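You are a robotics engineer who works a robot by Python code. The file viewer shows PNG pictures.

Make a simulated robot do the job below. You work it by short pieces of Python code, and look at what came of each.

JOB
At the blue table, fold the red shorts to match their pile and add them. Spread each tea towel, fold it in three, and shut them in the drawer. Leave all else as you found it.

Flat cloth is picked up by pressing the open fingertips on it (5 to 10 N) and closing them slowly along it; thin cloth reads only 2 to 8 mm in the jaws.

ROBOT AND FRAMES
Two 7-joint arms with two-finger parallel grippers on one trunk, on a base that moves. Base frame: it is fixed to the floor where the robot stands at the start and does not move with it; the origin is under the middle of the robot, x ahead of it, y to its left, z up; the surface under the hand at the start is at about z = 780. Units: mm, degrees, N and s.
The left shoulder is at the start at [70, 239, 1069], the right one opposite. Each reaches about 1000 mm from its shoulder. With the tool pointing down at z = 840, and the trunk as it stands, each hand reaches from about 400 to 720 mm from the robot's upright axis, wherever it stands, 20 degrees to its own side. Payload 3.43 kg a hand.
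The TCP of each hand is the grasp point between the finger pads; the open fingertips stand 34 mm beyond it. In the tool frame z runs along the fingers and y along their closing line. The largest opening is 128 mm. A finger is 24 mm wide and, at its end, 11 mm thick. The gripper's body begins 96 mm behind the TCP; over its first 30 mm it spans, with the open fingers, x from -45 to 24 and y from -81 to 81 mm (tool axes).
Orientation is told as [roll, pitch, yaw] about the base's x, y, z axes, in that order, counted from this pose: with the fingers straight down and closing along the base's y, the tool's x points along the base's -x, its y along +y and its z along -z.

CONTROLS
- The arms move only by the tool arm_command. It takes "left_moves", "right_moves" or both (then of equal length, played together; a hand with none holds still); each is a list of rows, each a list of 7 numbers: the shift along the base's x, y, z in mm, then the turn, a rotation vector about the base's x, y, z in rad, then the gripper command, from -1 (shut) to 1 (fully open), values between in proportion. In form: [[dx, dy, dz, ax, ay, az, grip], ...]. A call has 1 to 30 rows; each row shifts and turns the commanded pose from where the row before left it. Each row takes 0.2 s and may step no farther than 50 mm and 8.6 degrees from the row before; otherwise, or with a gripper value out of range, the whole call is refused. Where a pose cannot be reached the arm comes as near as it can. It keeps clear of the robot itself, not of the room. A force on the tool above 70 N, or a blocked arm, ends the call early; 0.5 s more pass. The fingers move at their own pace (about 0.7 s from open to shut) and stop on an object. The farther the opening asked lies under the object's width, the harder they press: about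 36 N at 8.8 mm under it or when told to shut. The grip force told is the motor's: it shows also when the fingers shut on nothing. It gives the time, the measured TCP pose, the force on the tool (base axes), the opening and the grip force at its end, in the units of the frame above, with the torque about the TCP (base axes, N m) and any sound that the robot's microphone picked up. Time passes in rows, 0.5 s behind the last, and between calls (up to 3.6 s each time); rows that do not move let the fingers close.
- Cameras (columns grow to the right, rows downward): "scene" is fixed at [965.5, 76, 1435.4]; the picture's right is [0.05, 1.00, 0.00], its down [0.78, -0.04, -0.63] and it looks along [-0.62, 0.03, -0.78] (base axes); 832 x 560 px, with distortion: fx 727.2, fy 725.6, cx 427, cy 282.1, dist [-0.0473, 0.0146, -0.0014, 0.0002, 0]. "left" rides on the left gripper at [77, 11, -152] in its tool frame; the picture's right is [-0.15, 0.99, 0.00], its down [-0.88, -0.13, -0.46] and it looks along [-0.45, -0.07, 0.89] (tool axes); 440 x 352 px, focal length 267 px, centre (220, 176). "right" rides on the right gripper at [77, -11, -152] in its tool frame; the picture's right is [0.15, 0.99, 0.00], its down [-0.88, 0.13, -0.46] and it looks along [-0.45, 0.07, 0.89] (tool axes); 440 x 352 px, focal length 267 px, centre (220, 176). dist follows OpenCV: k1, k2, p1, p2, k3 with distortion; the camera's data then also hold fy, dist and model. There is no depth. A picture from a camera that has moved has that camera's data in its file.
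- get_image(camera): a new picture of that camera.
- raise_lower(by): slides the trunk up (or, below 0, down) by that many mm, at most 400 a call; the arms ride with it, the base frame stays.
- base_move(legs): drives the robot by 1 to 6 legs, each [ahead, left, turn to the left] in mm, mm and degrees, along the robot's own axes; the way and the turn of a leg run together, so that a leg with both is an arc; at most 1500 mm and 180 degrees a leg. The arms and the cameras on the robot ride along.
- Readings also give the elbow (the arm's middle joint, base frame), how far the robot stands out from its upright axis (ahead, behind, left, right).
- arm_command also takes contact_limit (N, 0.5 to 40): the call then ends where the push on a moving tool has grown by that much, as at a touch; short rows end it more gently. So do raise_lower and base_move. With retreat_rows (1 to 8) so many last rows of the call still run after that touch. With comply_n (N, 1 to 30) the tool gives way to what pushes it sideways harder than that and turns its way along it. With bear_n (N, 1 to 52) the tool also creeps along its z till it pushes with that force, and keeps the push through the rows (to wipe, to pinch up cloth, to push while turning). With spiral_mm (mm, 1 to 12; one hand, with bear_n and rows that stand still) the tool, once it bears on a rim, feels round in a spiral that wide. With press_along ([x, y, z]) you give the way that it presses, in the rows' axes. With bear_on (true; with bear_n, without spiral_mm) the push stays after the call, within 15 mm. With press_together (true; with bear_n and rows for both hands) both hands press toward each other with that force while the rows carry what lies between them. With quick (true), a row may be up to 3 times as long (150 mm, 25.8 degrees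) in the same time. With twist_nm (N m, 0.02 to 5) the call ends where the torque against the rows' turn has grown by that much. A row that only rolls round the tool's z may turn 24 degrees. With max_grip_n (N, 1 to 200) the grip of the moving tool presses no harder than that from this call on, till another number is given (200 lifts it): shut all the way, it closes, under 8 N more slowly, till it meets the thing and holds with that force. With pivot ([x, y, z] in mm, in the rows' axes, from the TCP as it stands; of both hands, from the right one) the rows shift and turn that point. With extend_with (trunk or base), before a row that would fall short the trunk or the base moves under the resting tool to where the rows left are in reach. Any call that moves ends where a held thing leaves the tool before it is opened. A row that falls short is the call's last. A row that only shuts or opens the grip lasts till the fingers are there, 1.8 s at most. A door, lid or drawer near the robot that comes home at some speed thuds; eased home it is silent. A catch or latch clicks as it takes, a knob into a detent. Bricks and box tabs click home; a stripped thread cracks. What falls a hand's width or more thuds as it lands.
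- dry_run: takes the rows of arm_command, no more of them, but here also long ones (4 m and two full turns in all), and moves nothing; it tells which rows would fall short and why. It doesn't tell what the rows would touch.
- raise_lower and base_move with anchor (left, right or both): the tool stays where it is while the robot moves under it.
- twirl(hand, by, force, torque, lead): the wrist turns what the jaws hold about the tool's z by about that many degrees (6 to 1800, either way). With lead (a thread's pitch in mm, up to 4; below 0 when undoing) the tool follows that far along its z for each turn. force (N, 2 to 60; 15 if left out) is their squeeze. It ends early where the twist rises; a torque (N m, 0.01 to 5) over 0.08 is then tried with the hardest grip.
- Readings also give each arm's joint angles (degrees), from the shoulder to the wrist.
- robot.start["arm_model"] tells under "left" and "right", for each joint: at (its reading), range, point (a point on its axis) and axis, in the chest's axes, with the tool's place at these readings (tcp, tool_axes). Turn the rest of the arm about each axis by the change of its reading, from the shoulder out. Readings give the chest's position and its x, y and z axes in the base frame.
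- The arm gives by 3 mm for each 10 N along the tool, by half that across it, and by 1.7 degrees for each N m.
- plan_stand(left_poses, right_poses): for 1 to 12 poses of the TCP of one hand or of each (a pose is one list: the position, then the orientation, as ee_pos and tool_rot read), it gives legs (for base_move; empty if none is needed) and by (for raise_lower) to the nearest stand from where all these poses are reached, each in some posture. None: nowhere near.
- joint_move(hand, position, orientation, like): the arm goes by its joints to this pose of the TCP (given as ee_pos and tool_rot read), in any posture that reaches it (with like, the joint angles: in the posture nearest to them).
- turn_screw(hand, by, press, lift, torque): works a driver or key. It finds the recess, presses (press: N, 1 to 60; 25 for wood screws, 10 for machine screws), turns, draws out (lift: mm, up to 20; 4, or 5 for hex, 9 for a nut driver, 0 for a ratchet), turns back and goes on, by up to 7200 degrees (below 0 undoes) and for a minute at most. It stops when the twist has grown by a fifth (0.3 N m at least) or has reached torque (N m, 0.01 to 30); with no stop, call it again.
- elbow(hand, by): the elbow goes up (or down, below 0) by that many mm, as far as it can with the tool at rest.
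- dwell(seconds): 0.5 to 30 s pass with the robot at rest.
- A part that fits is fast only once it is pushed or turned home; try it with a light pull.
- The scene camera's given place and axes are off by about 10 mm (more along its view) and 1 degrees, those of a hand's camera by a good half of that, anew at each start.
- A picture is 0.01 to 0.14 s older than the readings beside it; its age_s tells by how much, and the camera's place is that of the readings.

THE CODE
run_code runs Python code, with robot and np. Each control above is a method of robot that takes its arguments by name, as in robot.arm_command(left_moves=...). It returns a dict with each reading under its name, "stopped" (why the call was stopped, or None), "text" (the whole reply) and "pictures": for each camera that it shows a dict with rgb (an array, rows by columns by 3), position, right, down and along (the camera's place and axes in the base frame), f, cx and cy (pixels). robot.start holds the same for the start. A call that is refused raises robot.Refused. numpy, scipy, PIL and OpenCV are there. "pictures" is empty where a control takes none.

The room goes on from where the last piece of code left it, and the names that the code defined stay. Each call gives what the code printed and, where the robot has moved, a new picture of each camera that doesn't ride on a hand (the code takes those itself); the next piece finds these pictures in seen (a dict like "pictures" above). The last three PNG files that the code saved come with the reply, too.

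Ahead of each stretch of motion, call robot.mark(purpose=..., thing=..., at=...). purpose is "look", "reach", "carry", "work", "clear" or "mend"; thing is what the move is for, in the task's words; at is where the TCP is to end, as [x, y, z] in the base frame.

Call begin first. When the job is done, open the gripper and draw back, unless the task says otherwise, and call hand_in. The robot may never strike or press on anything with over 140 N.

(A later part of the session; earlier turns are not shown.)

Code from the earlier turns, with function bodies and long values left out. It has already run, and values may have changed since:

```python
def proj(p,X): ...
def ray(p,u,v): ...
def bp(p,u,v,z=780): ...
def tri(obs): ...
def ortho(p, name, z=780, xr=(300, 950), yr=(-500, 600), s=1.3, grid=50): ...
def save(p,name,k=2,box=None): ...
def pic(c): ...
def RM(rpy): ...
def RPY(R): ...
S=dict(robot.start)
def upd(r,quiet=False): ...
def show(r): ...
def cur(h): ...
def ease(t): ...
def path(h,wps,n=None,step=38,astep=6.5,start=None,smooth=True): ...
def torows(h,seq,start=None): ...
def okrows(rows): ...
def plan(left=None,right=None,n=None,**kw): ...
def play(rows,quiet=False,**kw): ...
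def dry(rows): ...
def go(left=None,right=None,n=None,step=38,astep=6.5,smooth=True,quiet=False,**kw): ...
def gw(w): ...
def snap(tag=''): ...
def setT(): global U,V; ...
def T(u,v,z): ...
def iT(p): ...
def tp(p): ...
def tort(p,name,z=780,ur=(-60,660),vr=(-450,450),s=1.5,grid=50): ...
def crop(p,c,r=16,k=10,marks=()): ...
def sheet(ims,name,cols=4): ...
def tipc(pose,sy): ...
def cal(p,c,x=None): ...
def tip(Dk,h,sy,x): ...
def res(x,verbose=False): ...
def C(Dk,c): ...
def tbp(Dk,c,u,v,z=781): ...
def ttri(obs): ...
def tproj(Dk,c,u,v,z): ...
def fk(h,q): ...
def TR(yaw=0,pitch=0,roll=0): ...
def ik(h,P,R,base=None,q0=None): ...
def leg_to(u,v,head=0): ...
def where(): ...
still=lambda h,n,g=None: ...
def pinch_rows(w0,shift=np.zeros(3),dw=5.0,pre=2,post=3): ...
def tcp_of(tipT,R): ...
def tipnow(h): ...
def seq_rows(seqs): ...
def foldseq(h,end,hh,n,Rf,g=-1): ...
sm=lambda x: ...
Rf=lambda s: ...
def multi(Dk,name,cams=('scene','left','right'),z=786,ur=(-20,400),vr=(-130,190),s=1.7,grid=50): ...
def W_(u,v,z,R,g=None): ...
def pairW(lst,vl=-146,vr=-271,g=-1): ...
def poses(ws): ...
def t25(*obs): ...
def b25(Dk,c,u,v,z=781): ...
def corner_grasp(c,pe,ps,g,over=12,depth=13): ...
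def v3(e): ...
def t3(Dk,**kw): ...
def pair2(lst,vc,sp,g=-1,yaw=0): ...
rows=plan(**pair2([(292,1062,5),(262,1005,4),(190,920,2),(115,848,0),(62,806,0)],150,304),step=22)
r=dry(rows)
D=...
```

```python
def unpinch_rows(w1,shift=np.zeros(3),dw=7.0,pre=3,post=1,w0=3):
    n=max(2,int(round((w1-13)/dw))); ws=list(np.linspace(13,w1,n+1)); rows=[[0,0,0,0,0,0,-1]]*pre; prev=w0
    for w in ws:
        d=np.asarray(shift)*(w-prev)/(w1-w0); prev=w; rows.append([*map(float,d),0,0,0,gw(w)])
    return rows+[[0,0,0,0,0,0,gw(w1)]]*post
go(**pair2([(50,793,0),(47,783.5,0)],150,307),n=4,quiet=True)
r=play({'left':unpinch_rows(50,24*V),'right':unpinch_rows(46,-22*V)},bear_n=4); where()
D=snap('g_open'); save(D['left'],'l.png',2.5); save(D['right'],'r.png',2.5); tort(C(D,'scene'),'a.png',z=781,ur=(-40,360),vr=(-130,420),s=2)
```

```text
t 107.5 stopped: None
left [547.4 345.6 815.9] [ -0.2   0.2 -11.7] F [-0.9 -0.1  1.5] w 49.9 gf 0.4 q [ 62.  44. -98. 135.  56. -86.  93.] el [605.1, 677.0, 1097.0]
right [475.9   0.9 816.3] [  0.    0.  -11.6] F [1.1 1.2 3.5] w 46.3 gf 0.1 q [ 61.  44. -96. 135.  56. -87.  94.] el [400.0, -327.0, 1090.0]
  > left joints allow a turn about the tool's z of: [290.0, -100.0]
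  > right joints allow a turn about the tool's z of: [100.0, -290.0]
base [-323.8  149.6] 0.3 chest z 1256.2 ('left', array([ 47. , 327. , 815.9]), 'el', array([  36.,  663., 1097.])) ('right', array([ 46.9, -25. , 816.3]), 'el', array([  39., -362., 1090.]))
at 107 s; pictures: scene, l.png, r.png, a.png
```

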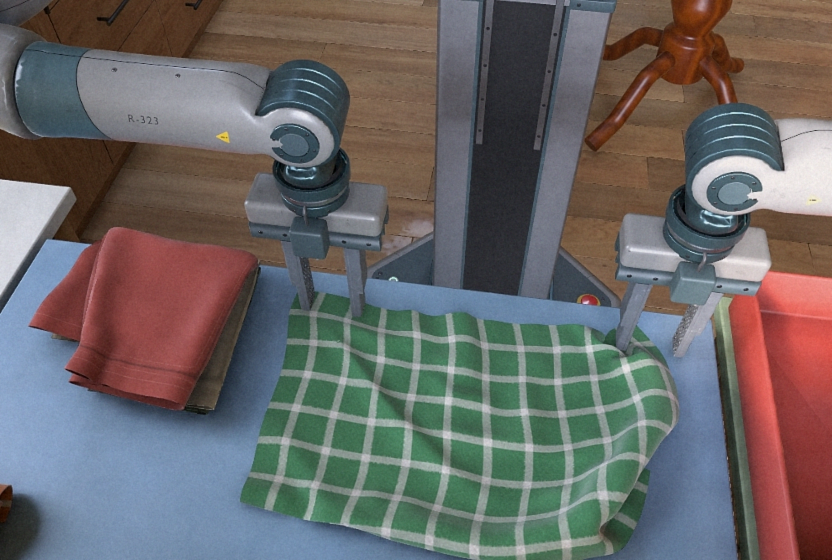

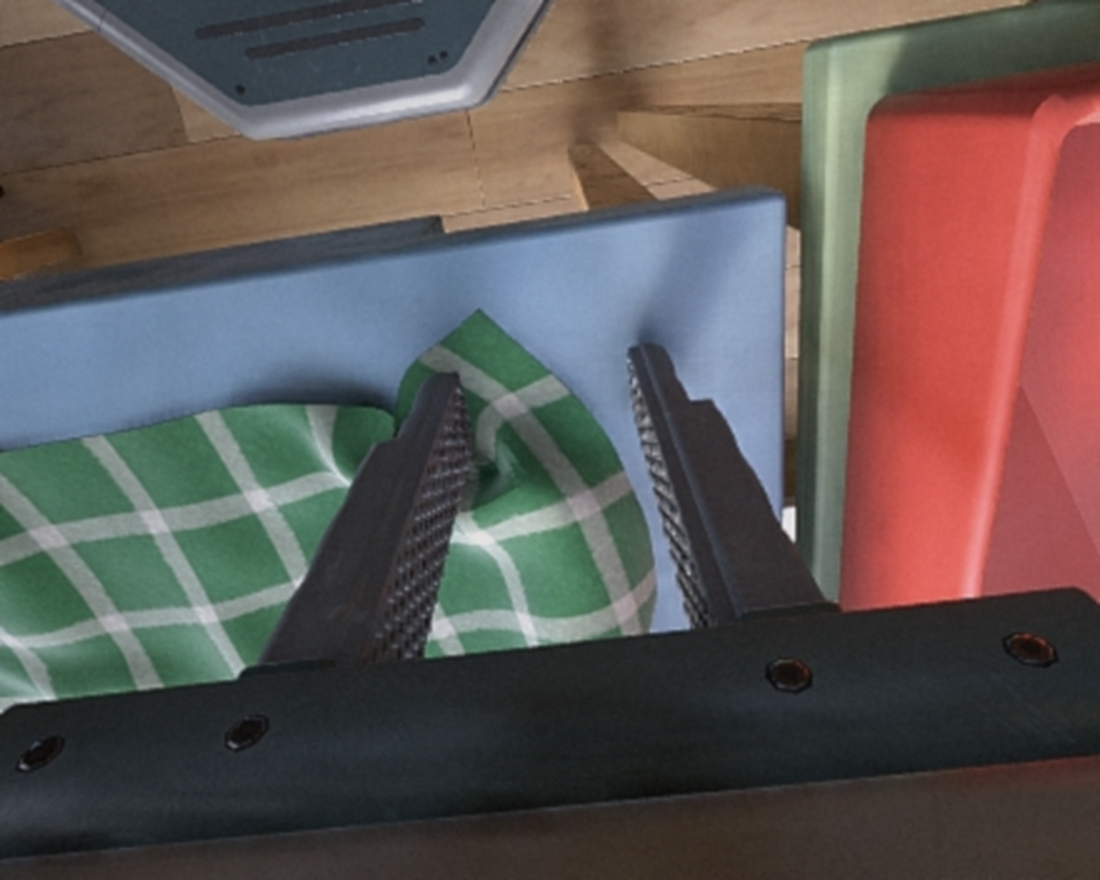

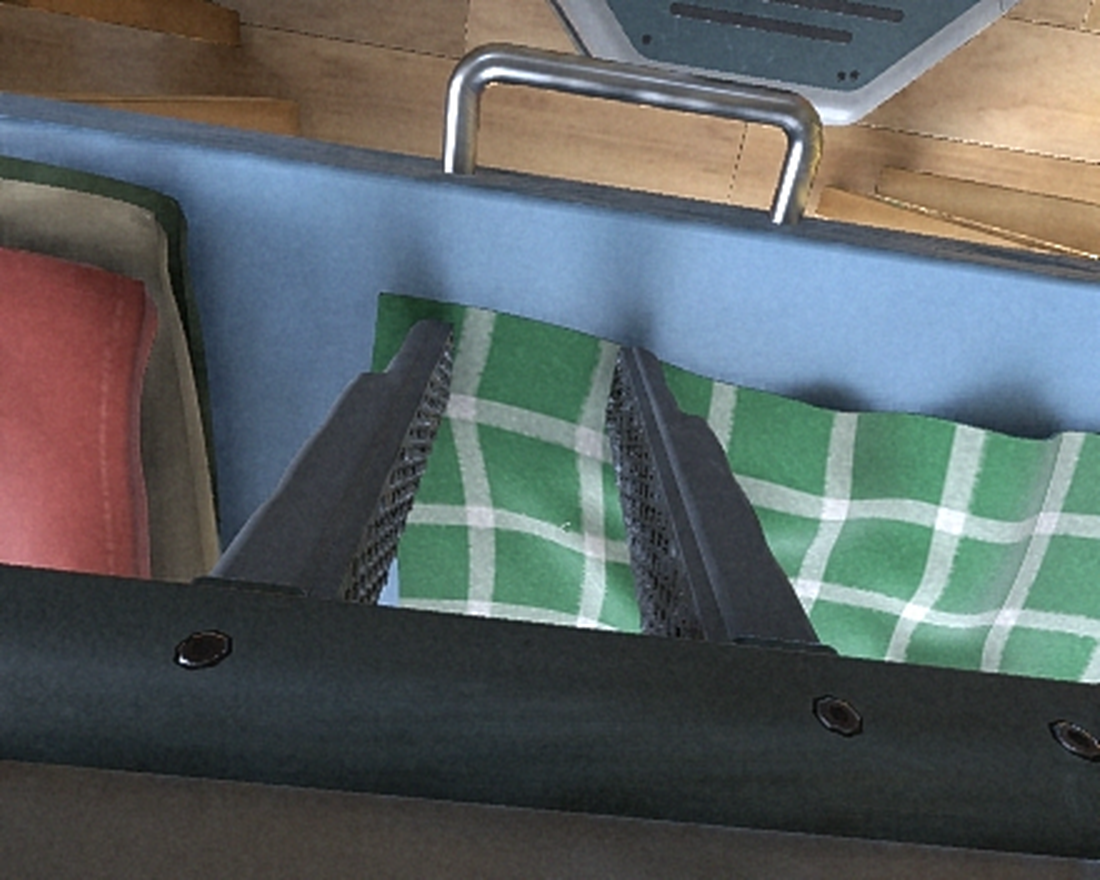

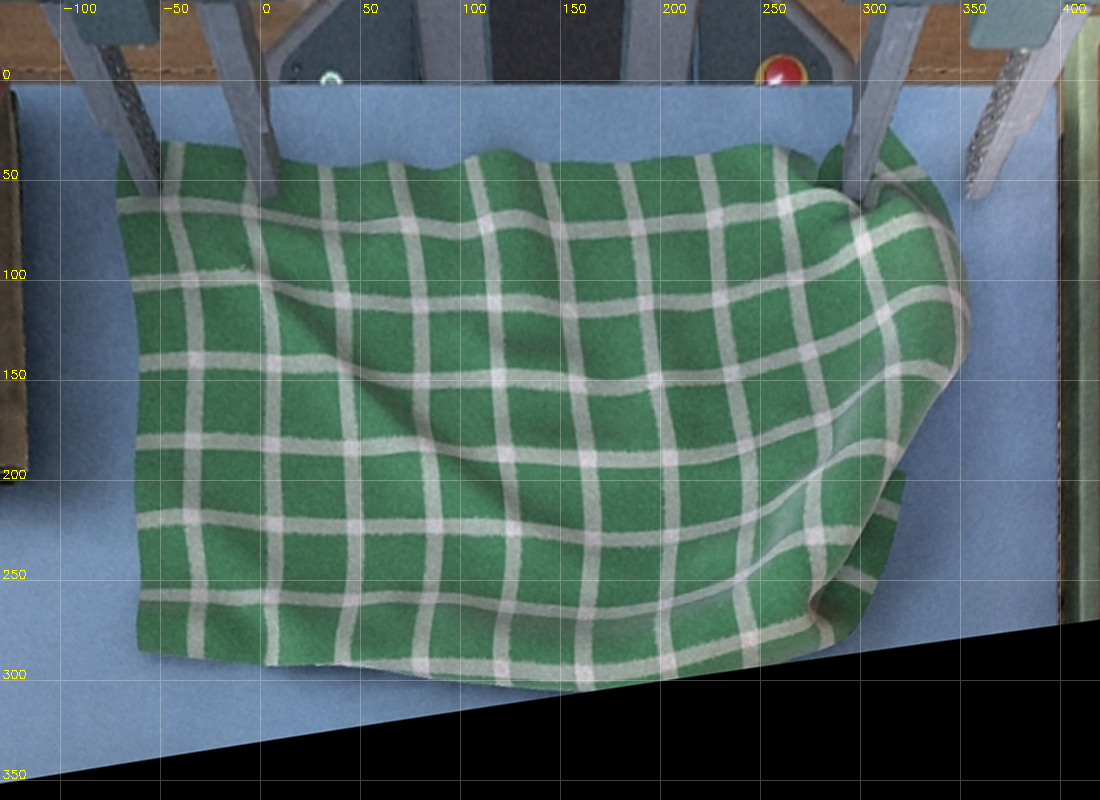

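```python
robot.mark(purpose='work',thing='green tea towel',at=list(T(50,348,816)))
go(left=[W_(47,327,800,TR(0),gw(50)),W_(42,319,815,TR(15),gw(14))],n=5); where()
D=snap('g_c1'); save(D['left'],'l.png',2.5); tort(C(D,'scene'),'a.png',z=781,ur=(-20,330),vr=(150,420),s=3)
```

```text
t 108.9 stopped: None
left [540.7 339.3 848. ] [ 0.2 -0.1  3.2] F [ 0.2  0.2 -0.1] w 13.5 gf 0.0 q [ 62.  43. -93. 138.  60. -91. 110.] el [609.0, 669.0, 1097.1]
right [4.760e+02 6.000e-01 8.163e+02] [  0.    0.1 -11.6] F [0.7 1.  3.3] w 46.3 gf 0.0 q [ 61.  44. -96. 135.  56. -87.  94.] el [400.0, -327.0, 1091.0]
  > left joints allow a turn about the tool's z of: [310.0, -70.0]
base [-323.8  149.6] 0.3 chest z 1256.2 ('left', array([ 41.7, 319.5, 848. ]), 'el', array([  42.,  656., 1097.])) ('right', array([ 47. , -25.3, 816.3]), 'el', array([  39., -362., 1091.]))
at 109 s; pictures: scene, l.png, a.png
```

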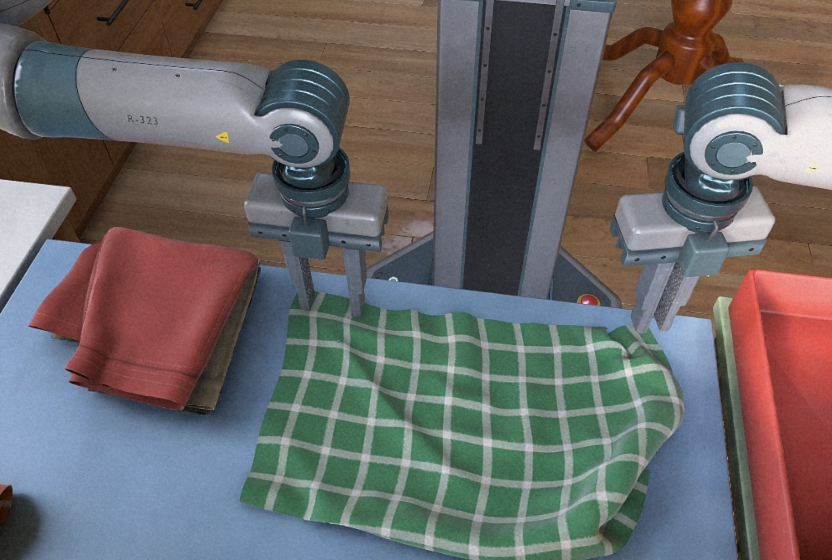

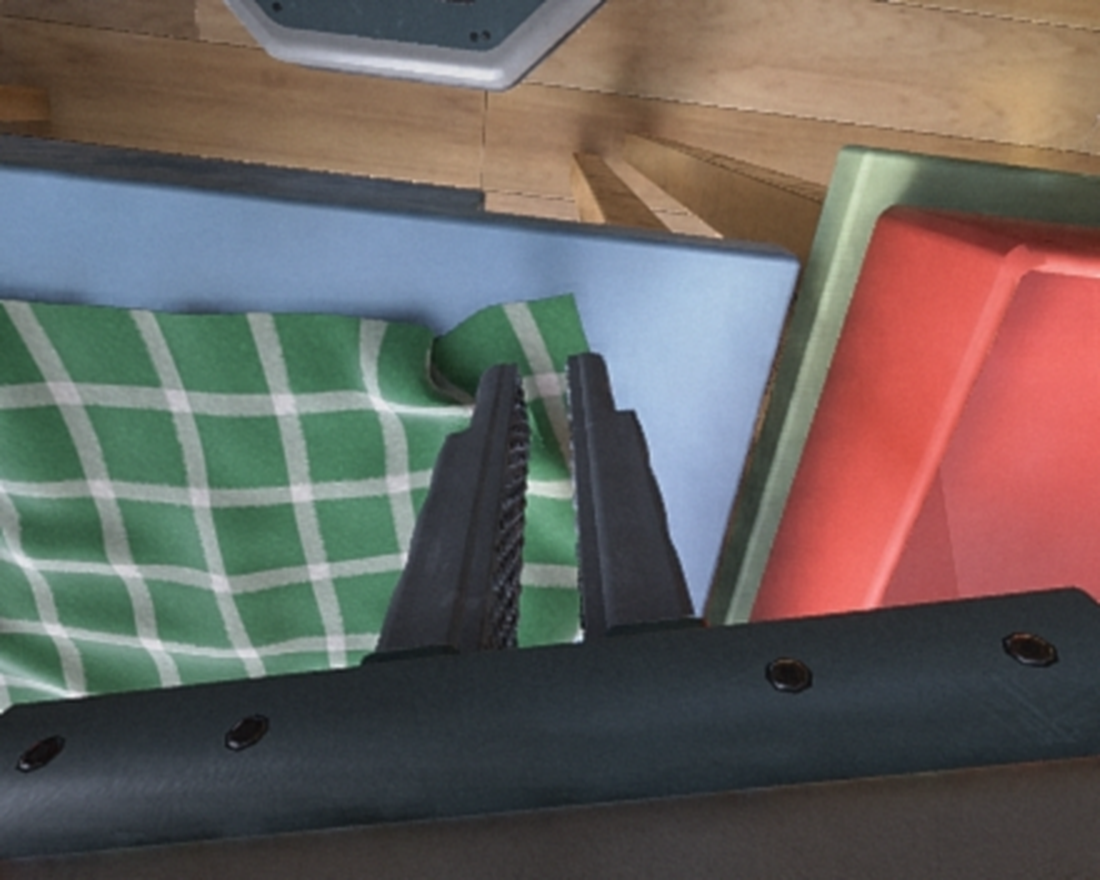

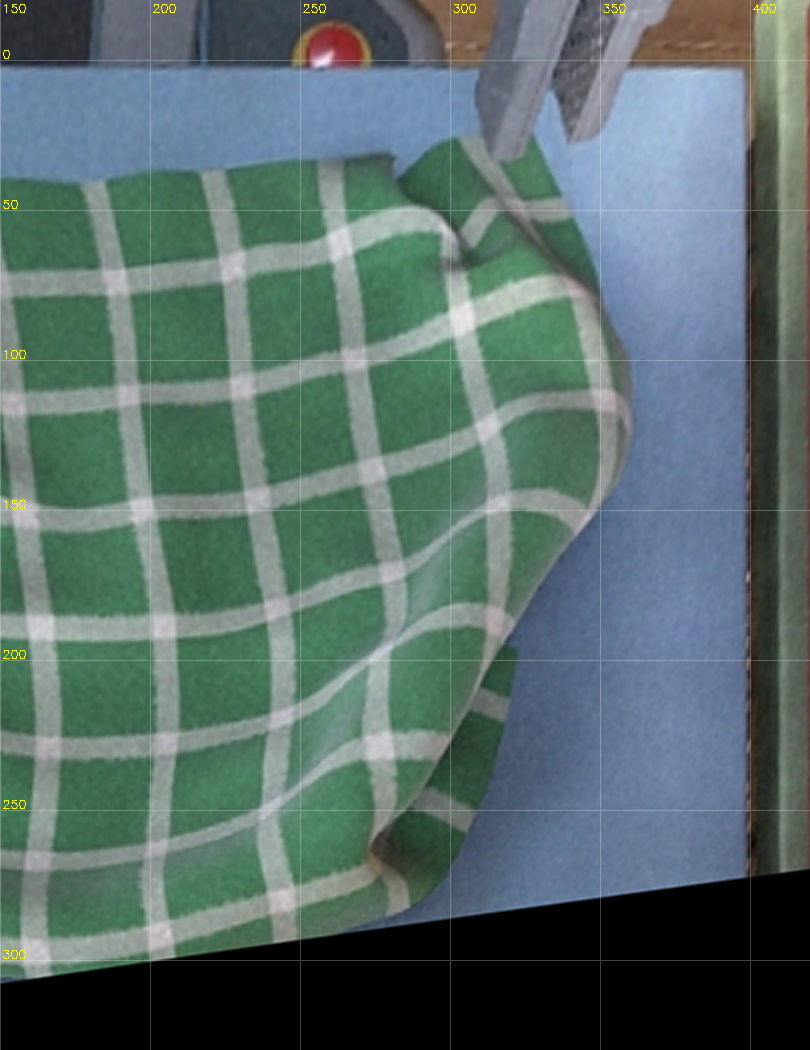

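```python
def rowsfrom(h,wps,n,start=None): return torows(h,path(h,wps,n=n))
go(left=[W_(41,319,783,TR(15),gw(14))],n=3,quiet=True)
rows=still('left',3)+rowsfrom('left',[W_(46,341,tipnow('left')[2],TR(-3),gw(14))],5)
r=play({'left':rows},bear_n=3,quiet=True)
rows=plan(left=[W_(48,341,805,TR(-3)),W_(120,335,840,TR(-8)),W_(205,326,830,TR(-12),gw(14))],step=30)
play(rows); where()
D=snap('g_c2'); save(D['left'],'l.png',2.5); tort(C(D,'left'),'a.png',z=781,ur=(100,380),vr=(150,420),s=3)
```

```text
t 113.8 stopped: None
left [702.  313.1 862.6] [  0.1   0.1 -23.8] F [-0.1  0.3 -0.1] w 13.5 gf 0.0 q [ 72.  40. -92. 113.  72. -84.  62.] el [642.0, 643.0, 1149.0]
right [4.761e+02 6.000e-01 8.163e+02] [  0.    0.1 -11.6] F [0.9 0.8 3. ] w 46.3 gf 0.1 q [ 61.  44. -96. 135.  56. -87.  94.] el [400.0, -327.0, 1090.0]
  > left joints allow a turn about the tool's z of: [240.0, -120.0]
base [-323.8  149.6] 0.3 chest z 1256.0 ('left', array([205. , 326.5, 862.6]), 'el', array([  79.,  637., 1149.])) ('right', array([ 47.1, -25.3, 816.3]), 'el', array([  39., -362., 1090.]))
at 114 s; pictures: scene, l.png, a.png
```

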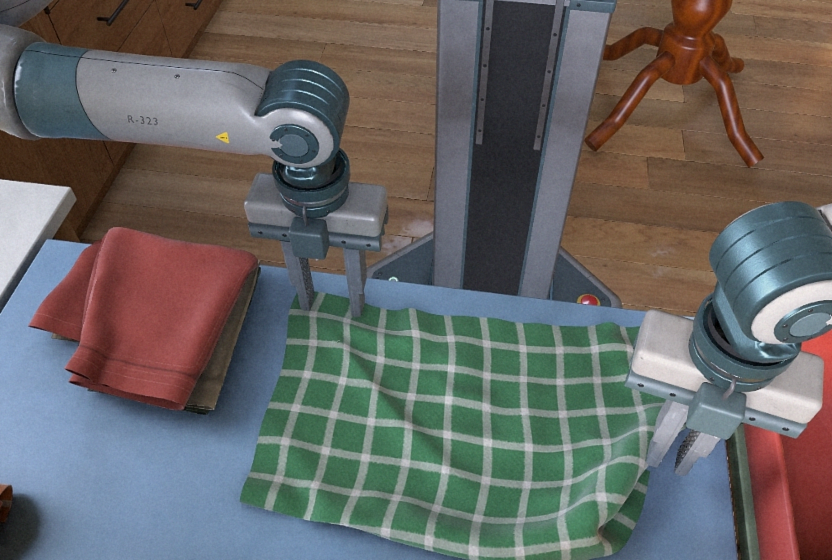

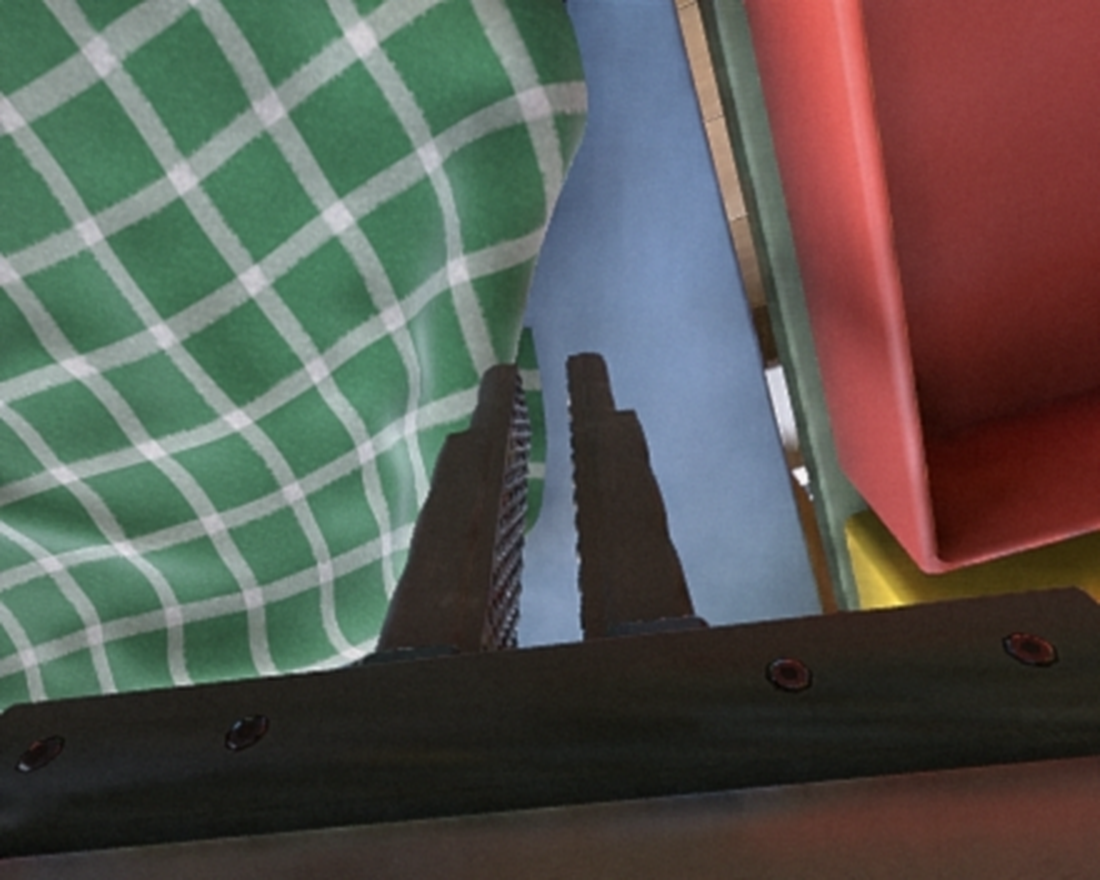

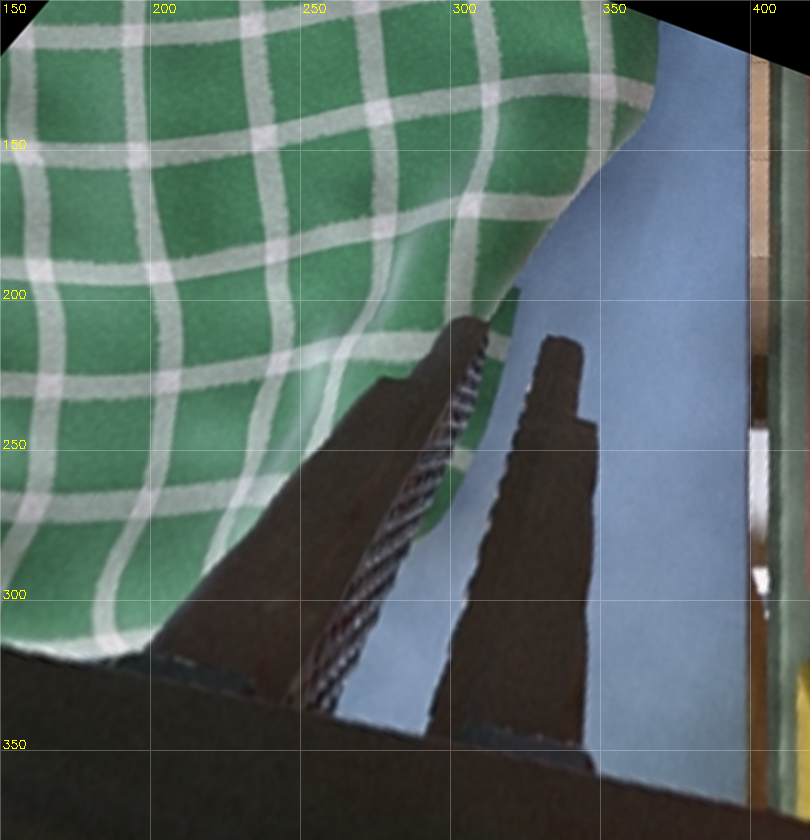

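```python
def Wf(u,v,z,yaw,w=14,side=-1):
    """finger on 'side' (-1: the one toward -v at yaw 0) at (u,v)"""
    e=np.array([-np.sin(np.radians(yaw)),np.cos(np.radians(yaw))]); c=np.array([u,v])-side*e*(w/2+4)
    return W_(c[0],c[1],z,TR(yaw),gw(w))
robot.mark(purpose='work',thing='green tea towel',at=list(T(298,338,816)))
go(left=[Wf(229,320,800,-14),Wf(229,318,790,-14),Wf(227,311,787,-14),Wf(227,311,782.5,-14)],n=5,quiet=True)
z=tipnow('left')[2]
rows=still('left',3)+rowsfrom('left',[Wf(243,331,z,-35),Wf(266,340,z,-62),Wf(287,339,z,-84)],13)
r=play({'left':rows},bear_n=4); where()
D=snap('g_c3'); save(D['left'],'l.png',2.5); multi(D,'a.png',cams=('scene','left'),z=781,ur=(0,380),vr=(100,420),s=2.4)
```

```text
t 119.1 stopped: None
left [795.4 307.6 815.6] [  0.2  -0.3 -95.5] F [-1.   0.6  3.4] w 13.7 gf 0.6 q [ 74.  34. -96.  92.  75. -75. -24.] el [658.0, 606.0, 1148.0]
right [4.760e+02 5.000e-01 8.163e+02] [  0.    0.  -11.6] F [1.  1.  3.4] w 46.3 gf 0.1 q [ 61.  44. -96. 135.  56. -87.  94.] el [400.0, -327.0, 1090.0]
  > left joints allow a turn about the tool's z of: [150.0, -200.0]
base [-323.8  149.6] 0.3 chest z 1255.9 ('left', array([297.5, 340.1, 815.6]), 'el', array([ 102.,  604., 1148.])) ('right', array([ 47.1, -25.4, 816.3]), 'el', array([  39., -362., 1090.]))
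at 119 s; pictures: scene, l.png, a.png
```

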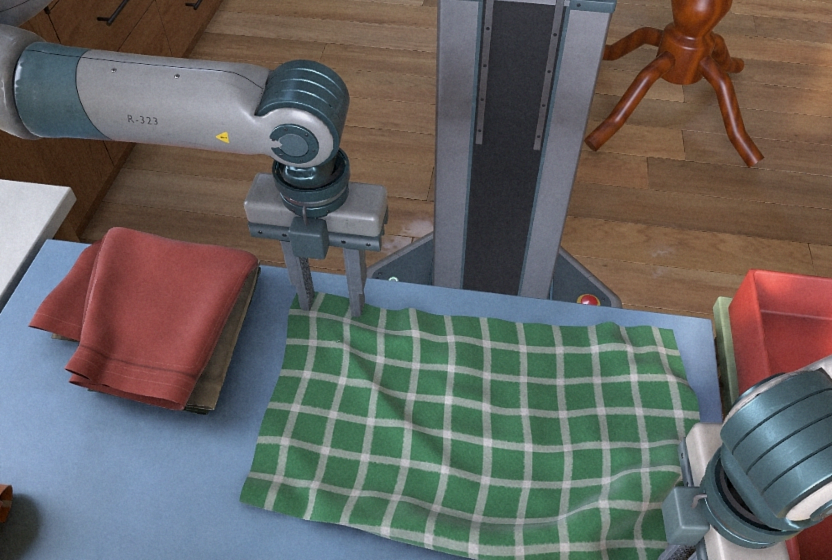

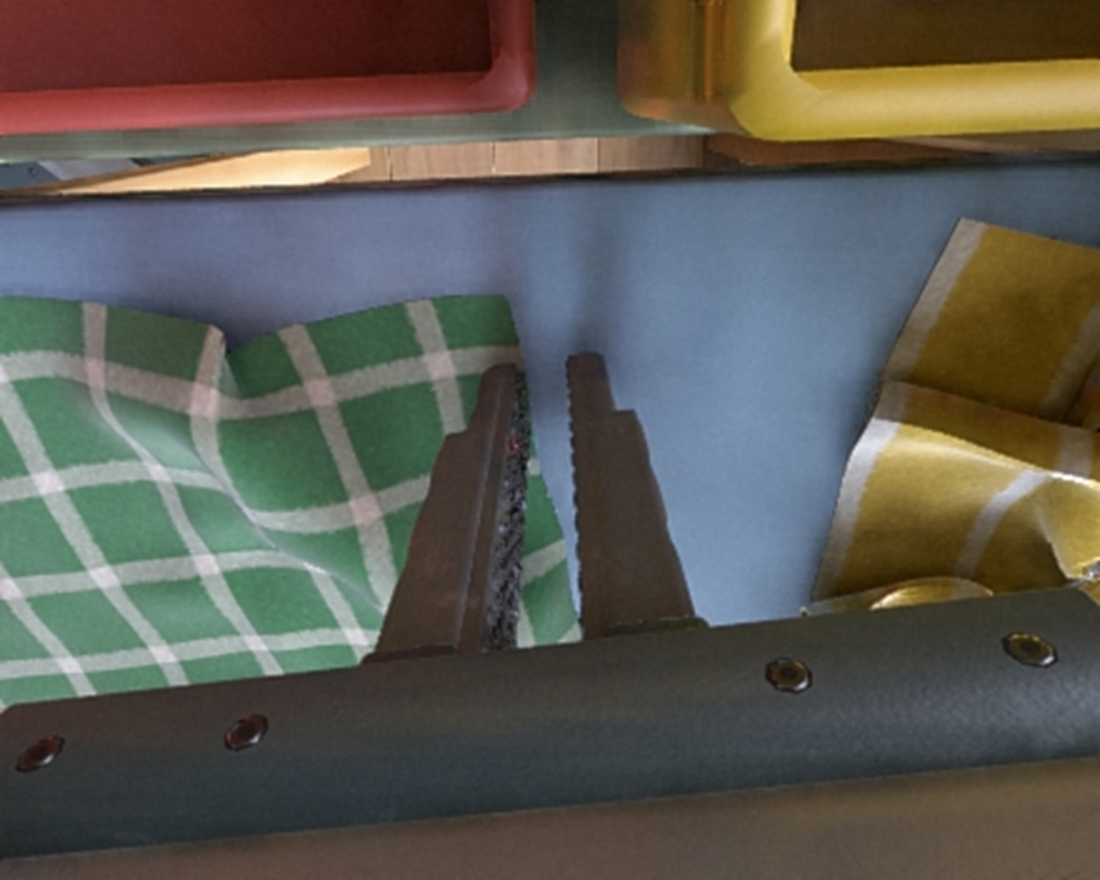

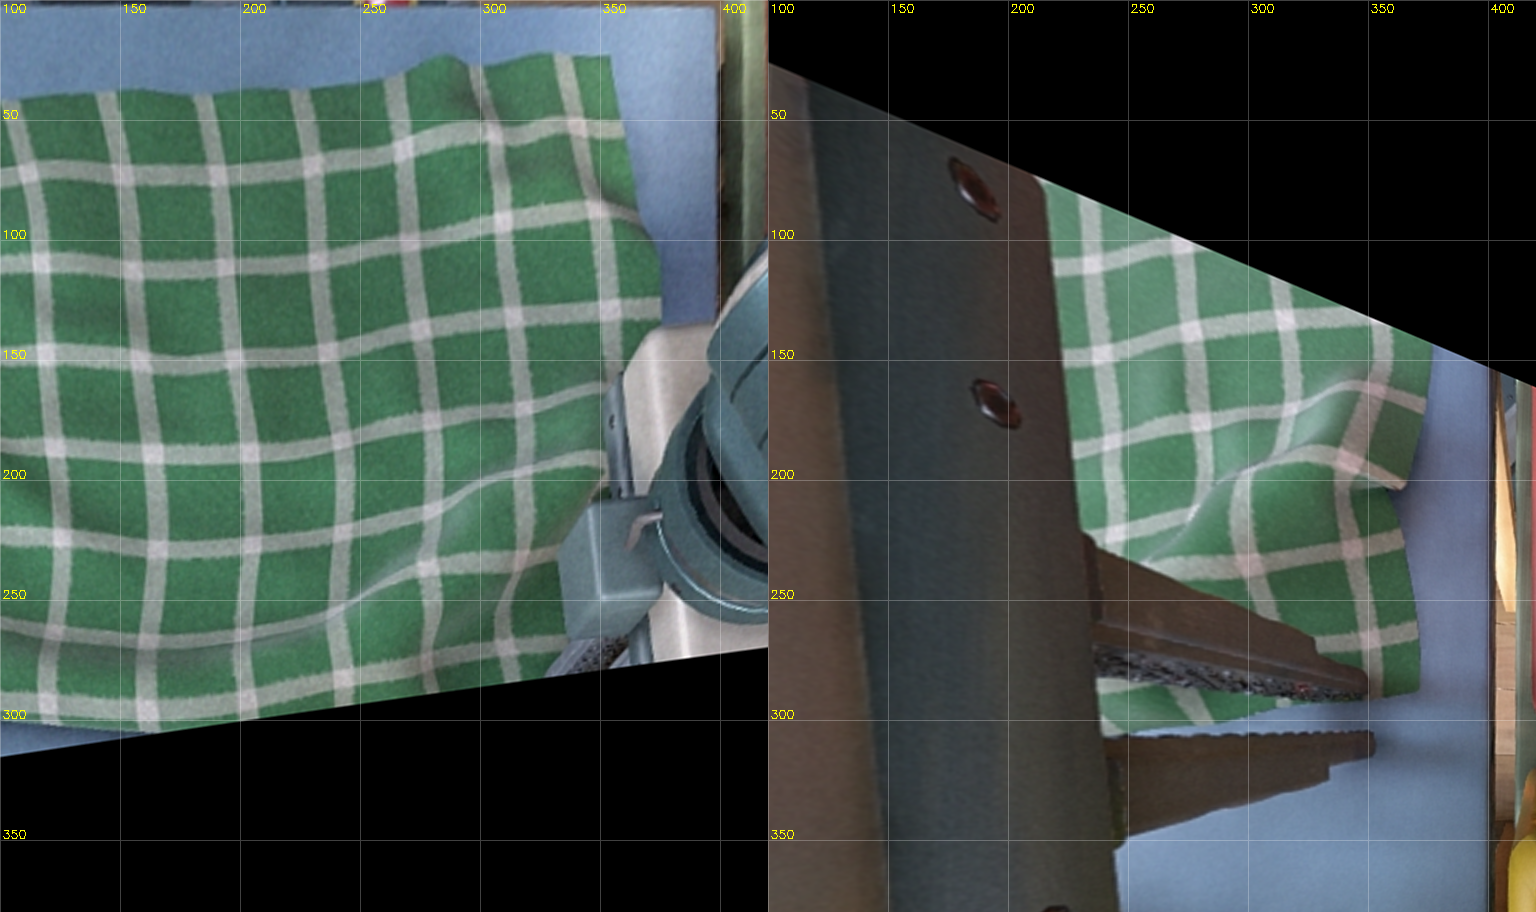

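```python
z=tipnow('left')[2]
r=play({'left':rowsfrom('left',[Wf(313,343,z,-88)],5)},bear_n=4); where()
D=snap('g_c4'); save(D['left'],'l.png',2.5); save(D['scene'],'a.png',4,(220,430,560,560))
```

```text
t 120.8 stopped: None
left [821.8 304.9 815.5] [-1.000e-01 -1.000e-01 -1.001e+02] F [-1.3  0.2  3.8] w 13.7 gf 0.6 q [ 74.  32. -96.  85.  77. -75. -33.] el [663.0, 591.0, 1149.0]
right [4.759e+02 5.000e-01 8.163e+02] [  0.    0.  -11.6] F [1.2 1.  3.3] w 46.3 gf 0.1 q [ 61.  44. -96. 135.  56. -87.  94.] el [400.0, -327.0, 1090.0]
  > left joints allow a turn about the tool's z of: [140.0, -210.0]
base [-323.8  149.6] 0.3 chest z 1256.0 ('left', array([323.9, 342.8, 815.5]), 'el', array([ 110.,  591., 1149.])) ('right', array([ 47. , -25.4, 816.3]), 'el', array([  39., -362., 1090.]))
at 121 s; pictures: scene, l.png, a.png
```

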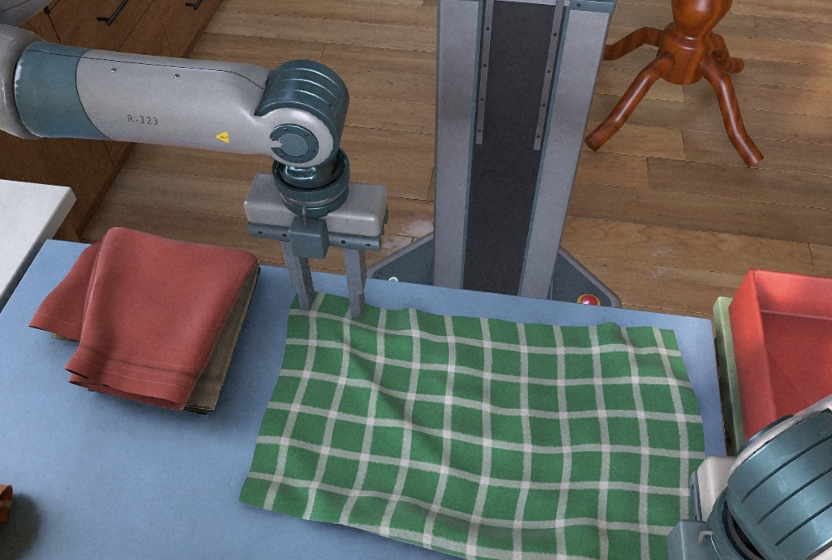

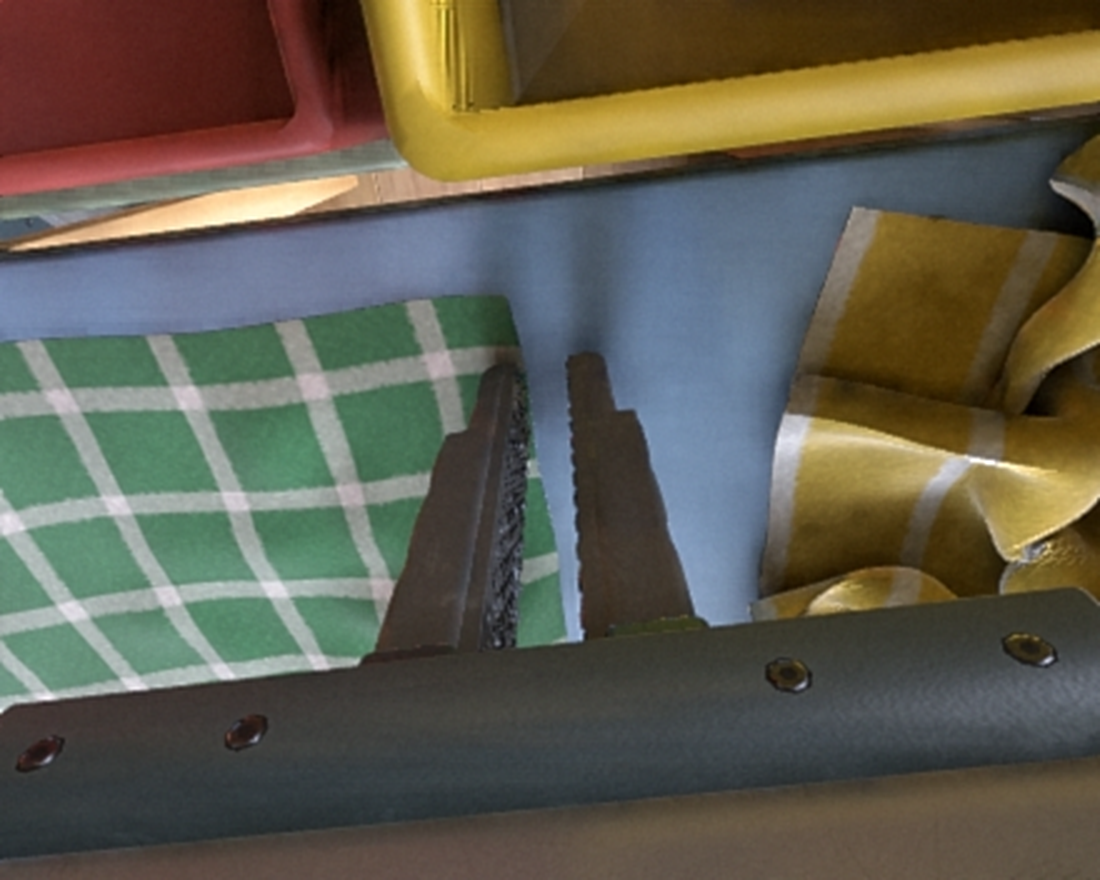

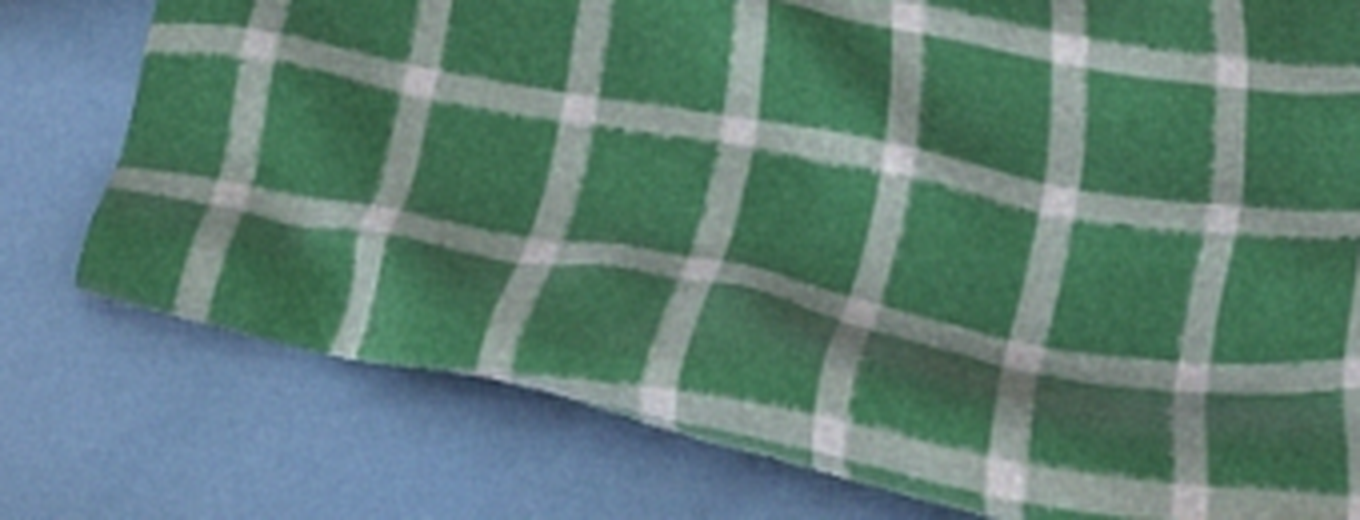

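```python
robot.mark(purpose='mend',thing='green tea towel',at=list(T(225,-27,816)))
go(right=[W_(50,-25,805,TR(0),gw(44)),W_(140,-26,825,TR(0)),W_(222,-27,805,TR(0)),W_(224,-27,784,TR(0))],step=30,quiet=True)
r=play({'right':pinch_rows(44,12*V,pre=4,post=3)},bear_n=7); where()
if S['right_gripper_width']>1:
    go(right=[W_(222,-10,830,TR(0,8),-1),W_(212,0,880,TR(0,22),-1)],step=18); where()
D=snap('g_c5'); save(D['right'],'r.png',2.5); save(D['scene'],'a.png',3,(160,280,700,560))
```

```text
t 125.9 stopped: None
left [822.6 305.1 815.6] [ 0.000e+00 -1.000e-01 -1.001e+02] F [-0.9 -0.1  4. ] w 13.7 gf 0.4 q [ 74.  32. -96.  85.  77. -75. -33.] el [663.0, 591.0, 1148.0]
right [651.  -25.2 816. ] [ -0.4  -0.2 -12. ] F [ 0.4 -1.5  6.9] w 2.3 gf 35.6 q [ 67.  36. -90. 106.  68. -82.  72.] el [454.0, -294.0, 1114.0]
  > right joints allow a turn about the tool's z of: [120.0, -250.0]
base [-323.8  149.6] 0.3 chest z 1255.2 ('left', array([324.7, 343.1, 815.6]), 'el', array([ 110.,  591., 1148.])) ('right', array([223.6, -15.1, 816. ]), 'el', array([  85., -318., 1114.]))
t 128.1 stopped: None
left [822.7 305.1 815.6] [ 0.000e+00 -1.000e-01 -1.001e+02] F [-0.8 -0.3  3.9] w 13.7 gf 0.4 q [ 74.  32. -96.  86.  77. -75. -33.] el [663.0, 592.0, 1148.0]
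right [630.   -5.2 909.1] [  0.5 -21.8 -11.6] F [ 1.4  0.4 -0.4] w 2.3 gf 36.0 q [ 71.  40. -90. 130.  49. -90.  91.] el [446.0, -313.0, 1140.0]
  > right joints allow a turn about the tool's z of: [110.0, -300.0]
base [-323.8  149.6] 0.3 chest z 1254.4 ('left', array([324.8, 343.2, 815.6]), 'el', array([ 110.,  592., 1148.])) ('right', array([1.990e+02, 2.000e-01, 9.091e+02]), 'el', array([  81., -338., 1140.]))
at 128 s; pictures: scene, r.png, a.png
```

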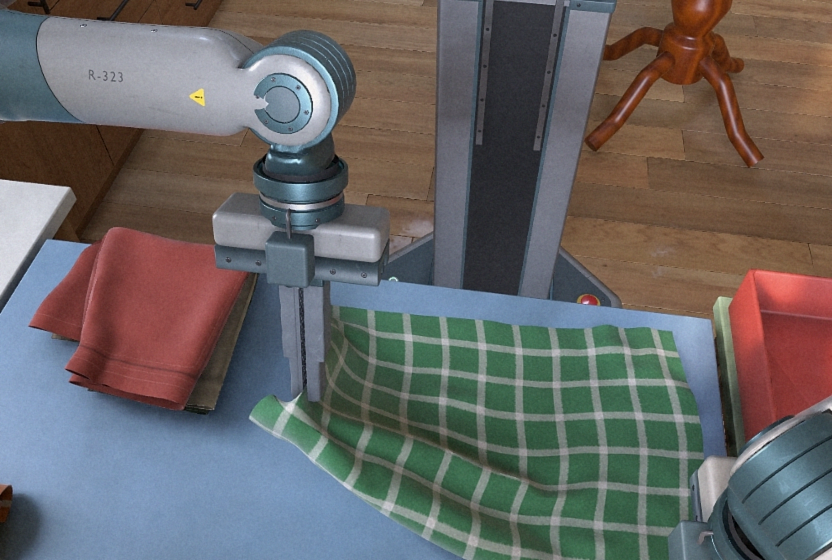

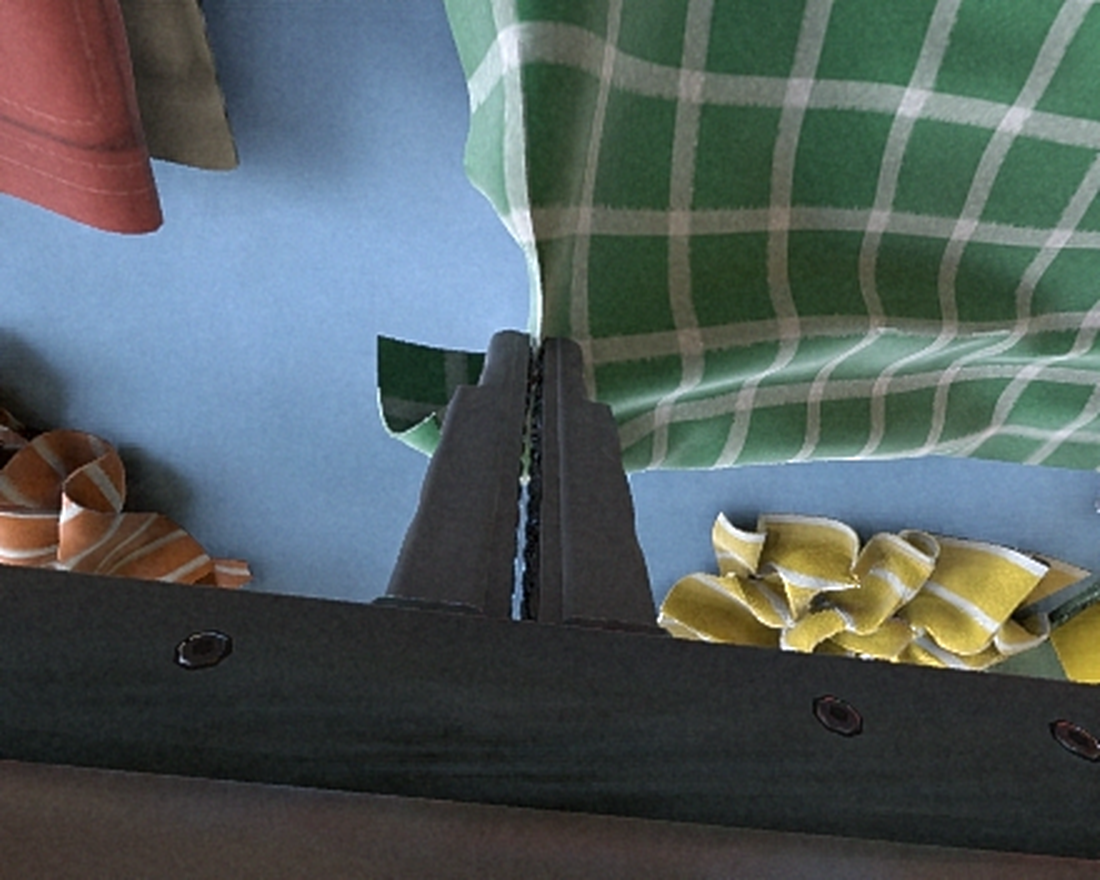

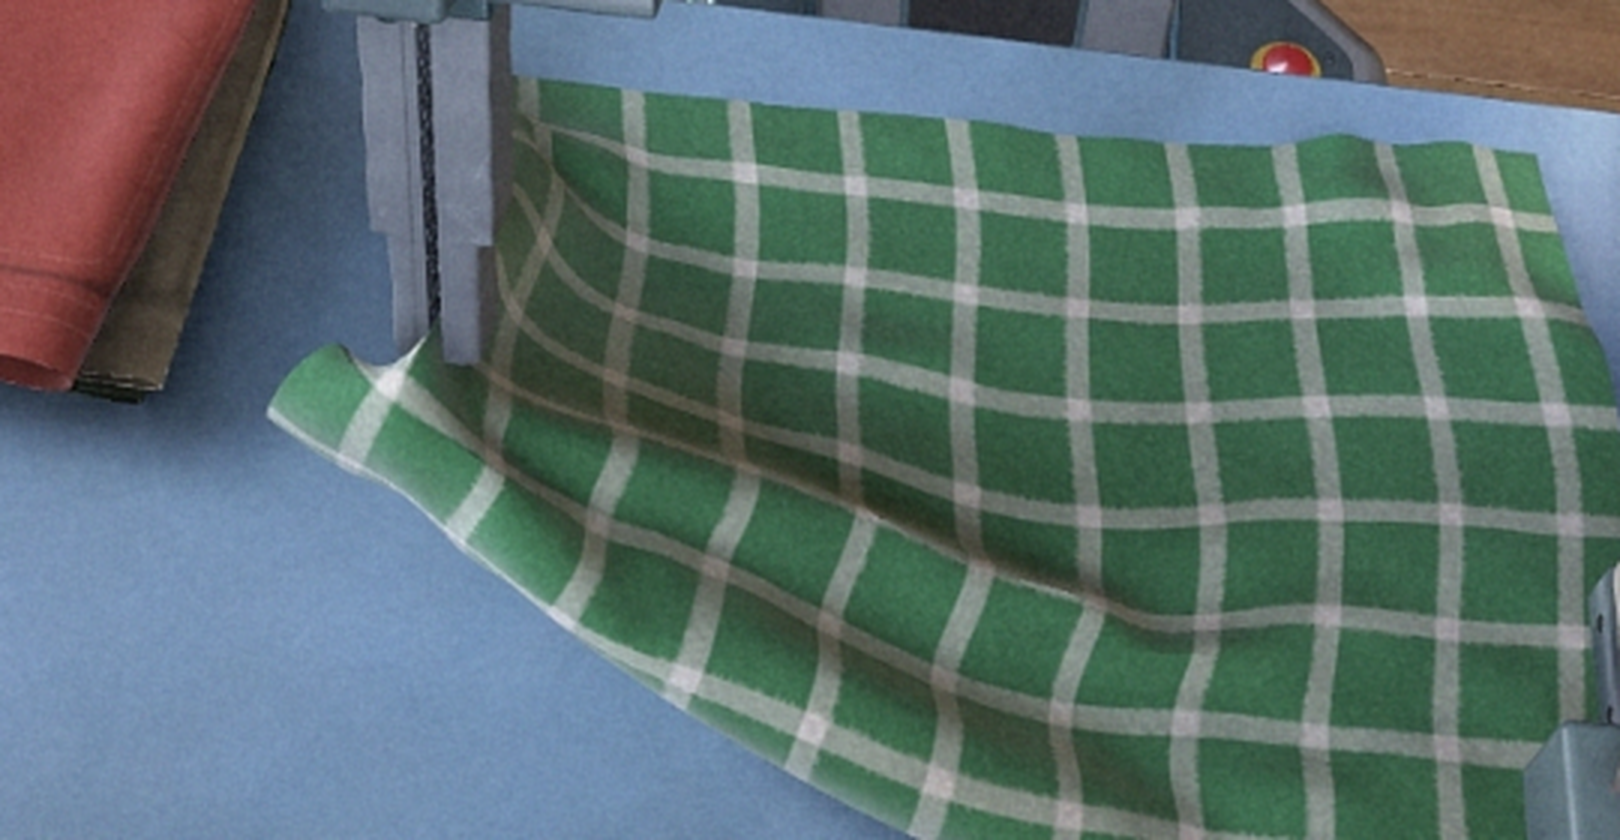

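```python
print('fold pt',t3(D,scene=(249.5,417),right=(388,432)), 'top',t3(D,scene=(273,395),right=(437,415)))
pr=C(D,'right')
for z in(780,800,820,830,840,850): print(z,b25(D,'right',378,336,z))
print(t3(D,scene=(385,512),right=(752,466)),t3(D,scene=(432,543),right=(812,462)))
save(D['right'],'r.png',7,(135,110,290,200))
Dl=pic('left'); save(Dl,'l.png',2.5)
```

```text
fold pt (array([244.8, -43.3, 878.6]), [array([0.7, 0.2]), array([-0.8,  0.1])]) top (array([224.9, -26.4, 886.9]), [array([0.8, 0.1]), array([-0.9,  0.1])])
780 [291.6 -69.5 780. ]
800 [273.9 -64.3 800. ]
820 [256.2 -59.  820. ]
830 [247.4 -56.3 830. ]
840 [238.6 -53.7 840. ]
850 [229.7 -51.1 850. ]
(array([290.2,  91.6, 836.6]), [array([11.4, -3.4]), array([-9.7,  1. ])]) (array([304.3, 131.8, 816. ]), [array([ 8.2, -3.2]), array([-6.9,  0.6])])
at 128 s; pictures: r.png, l.png
```

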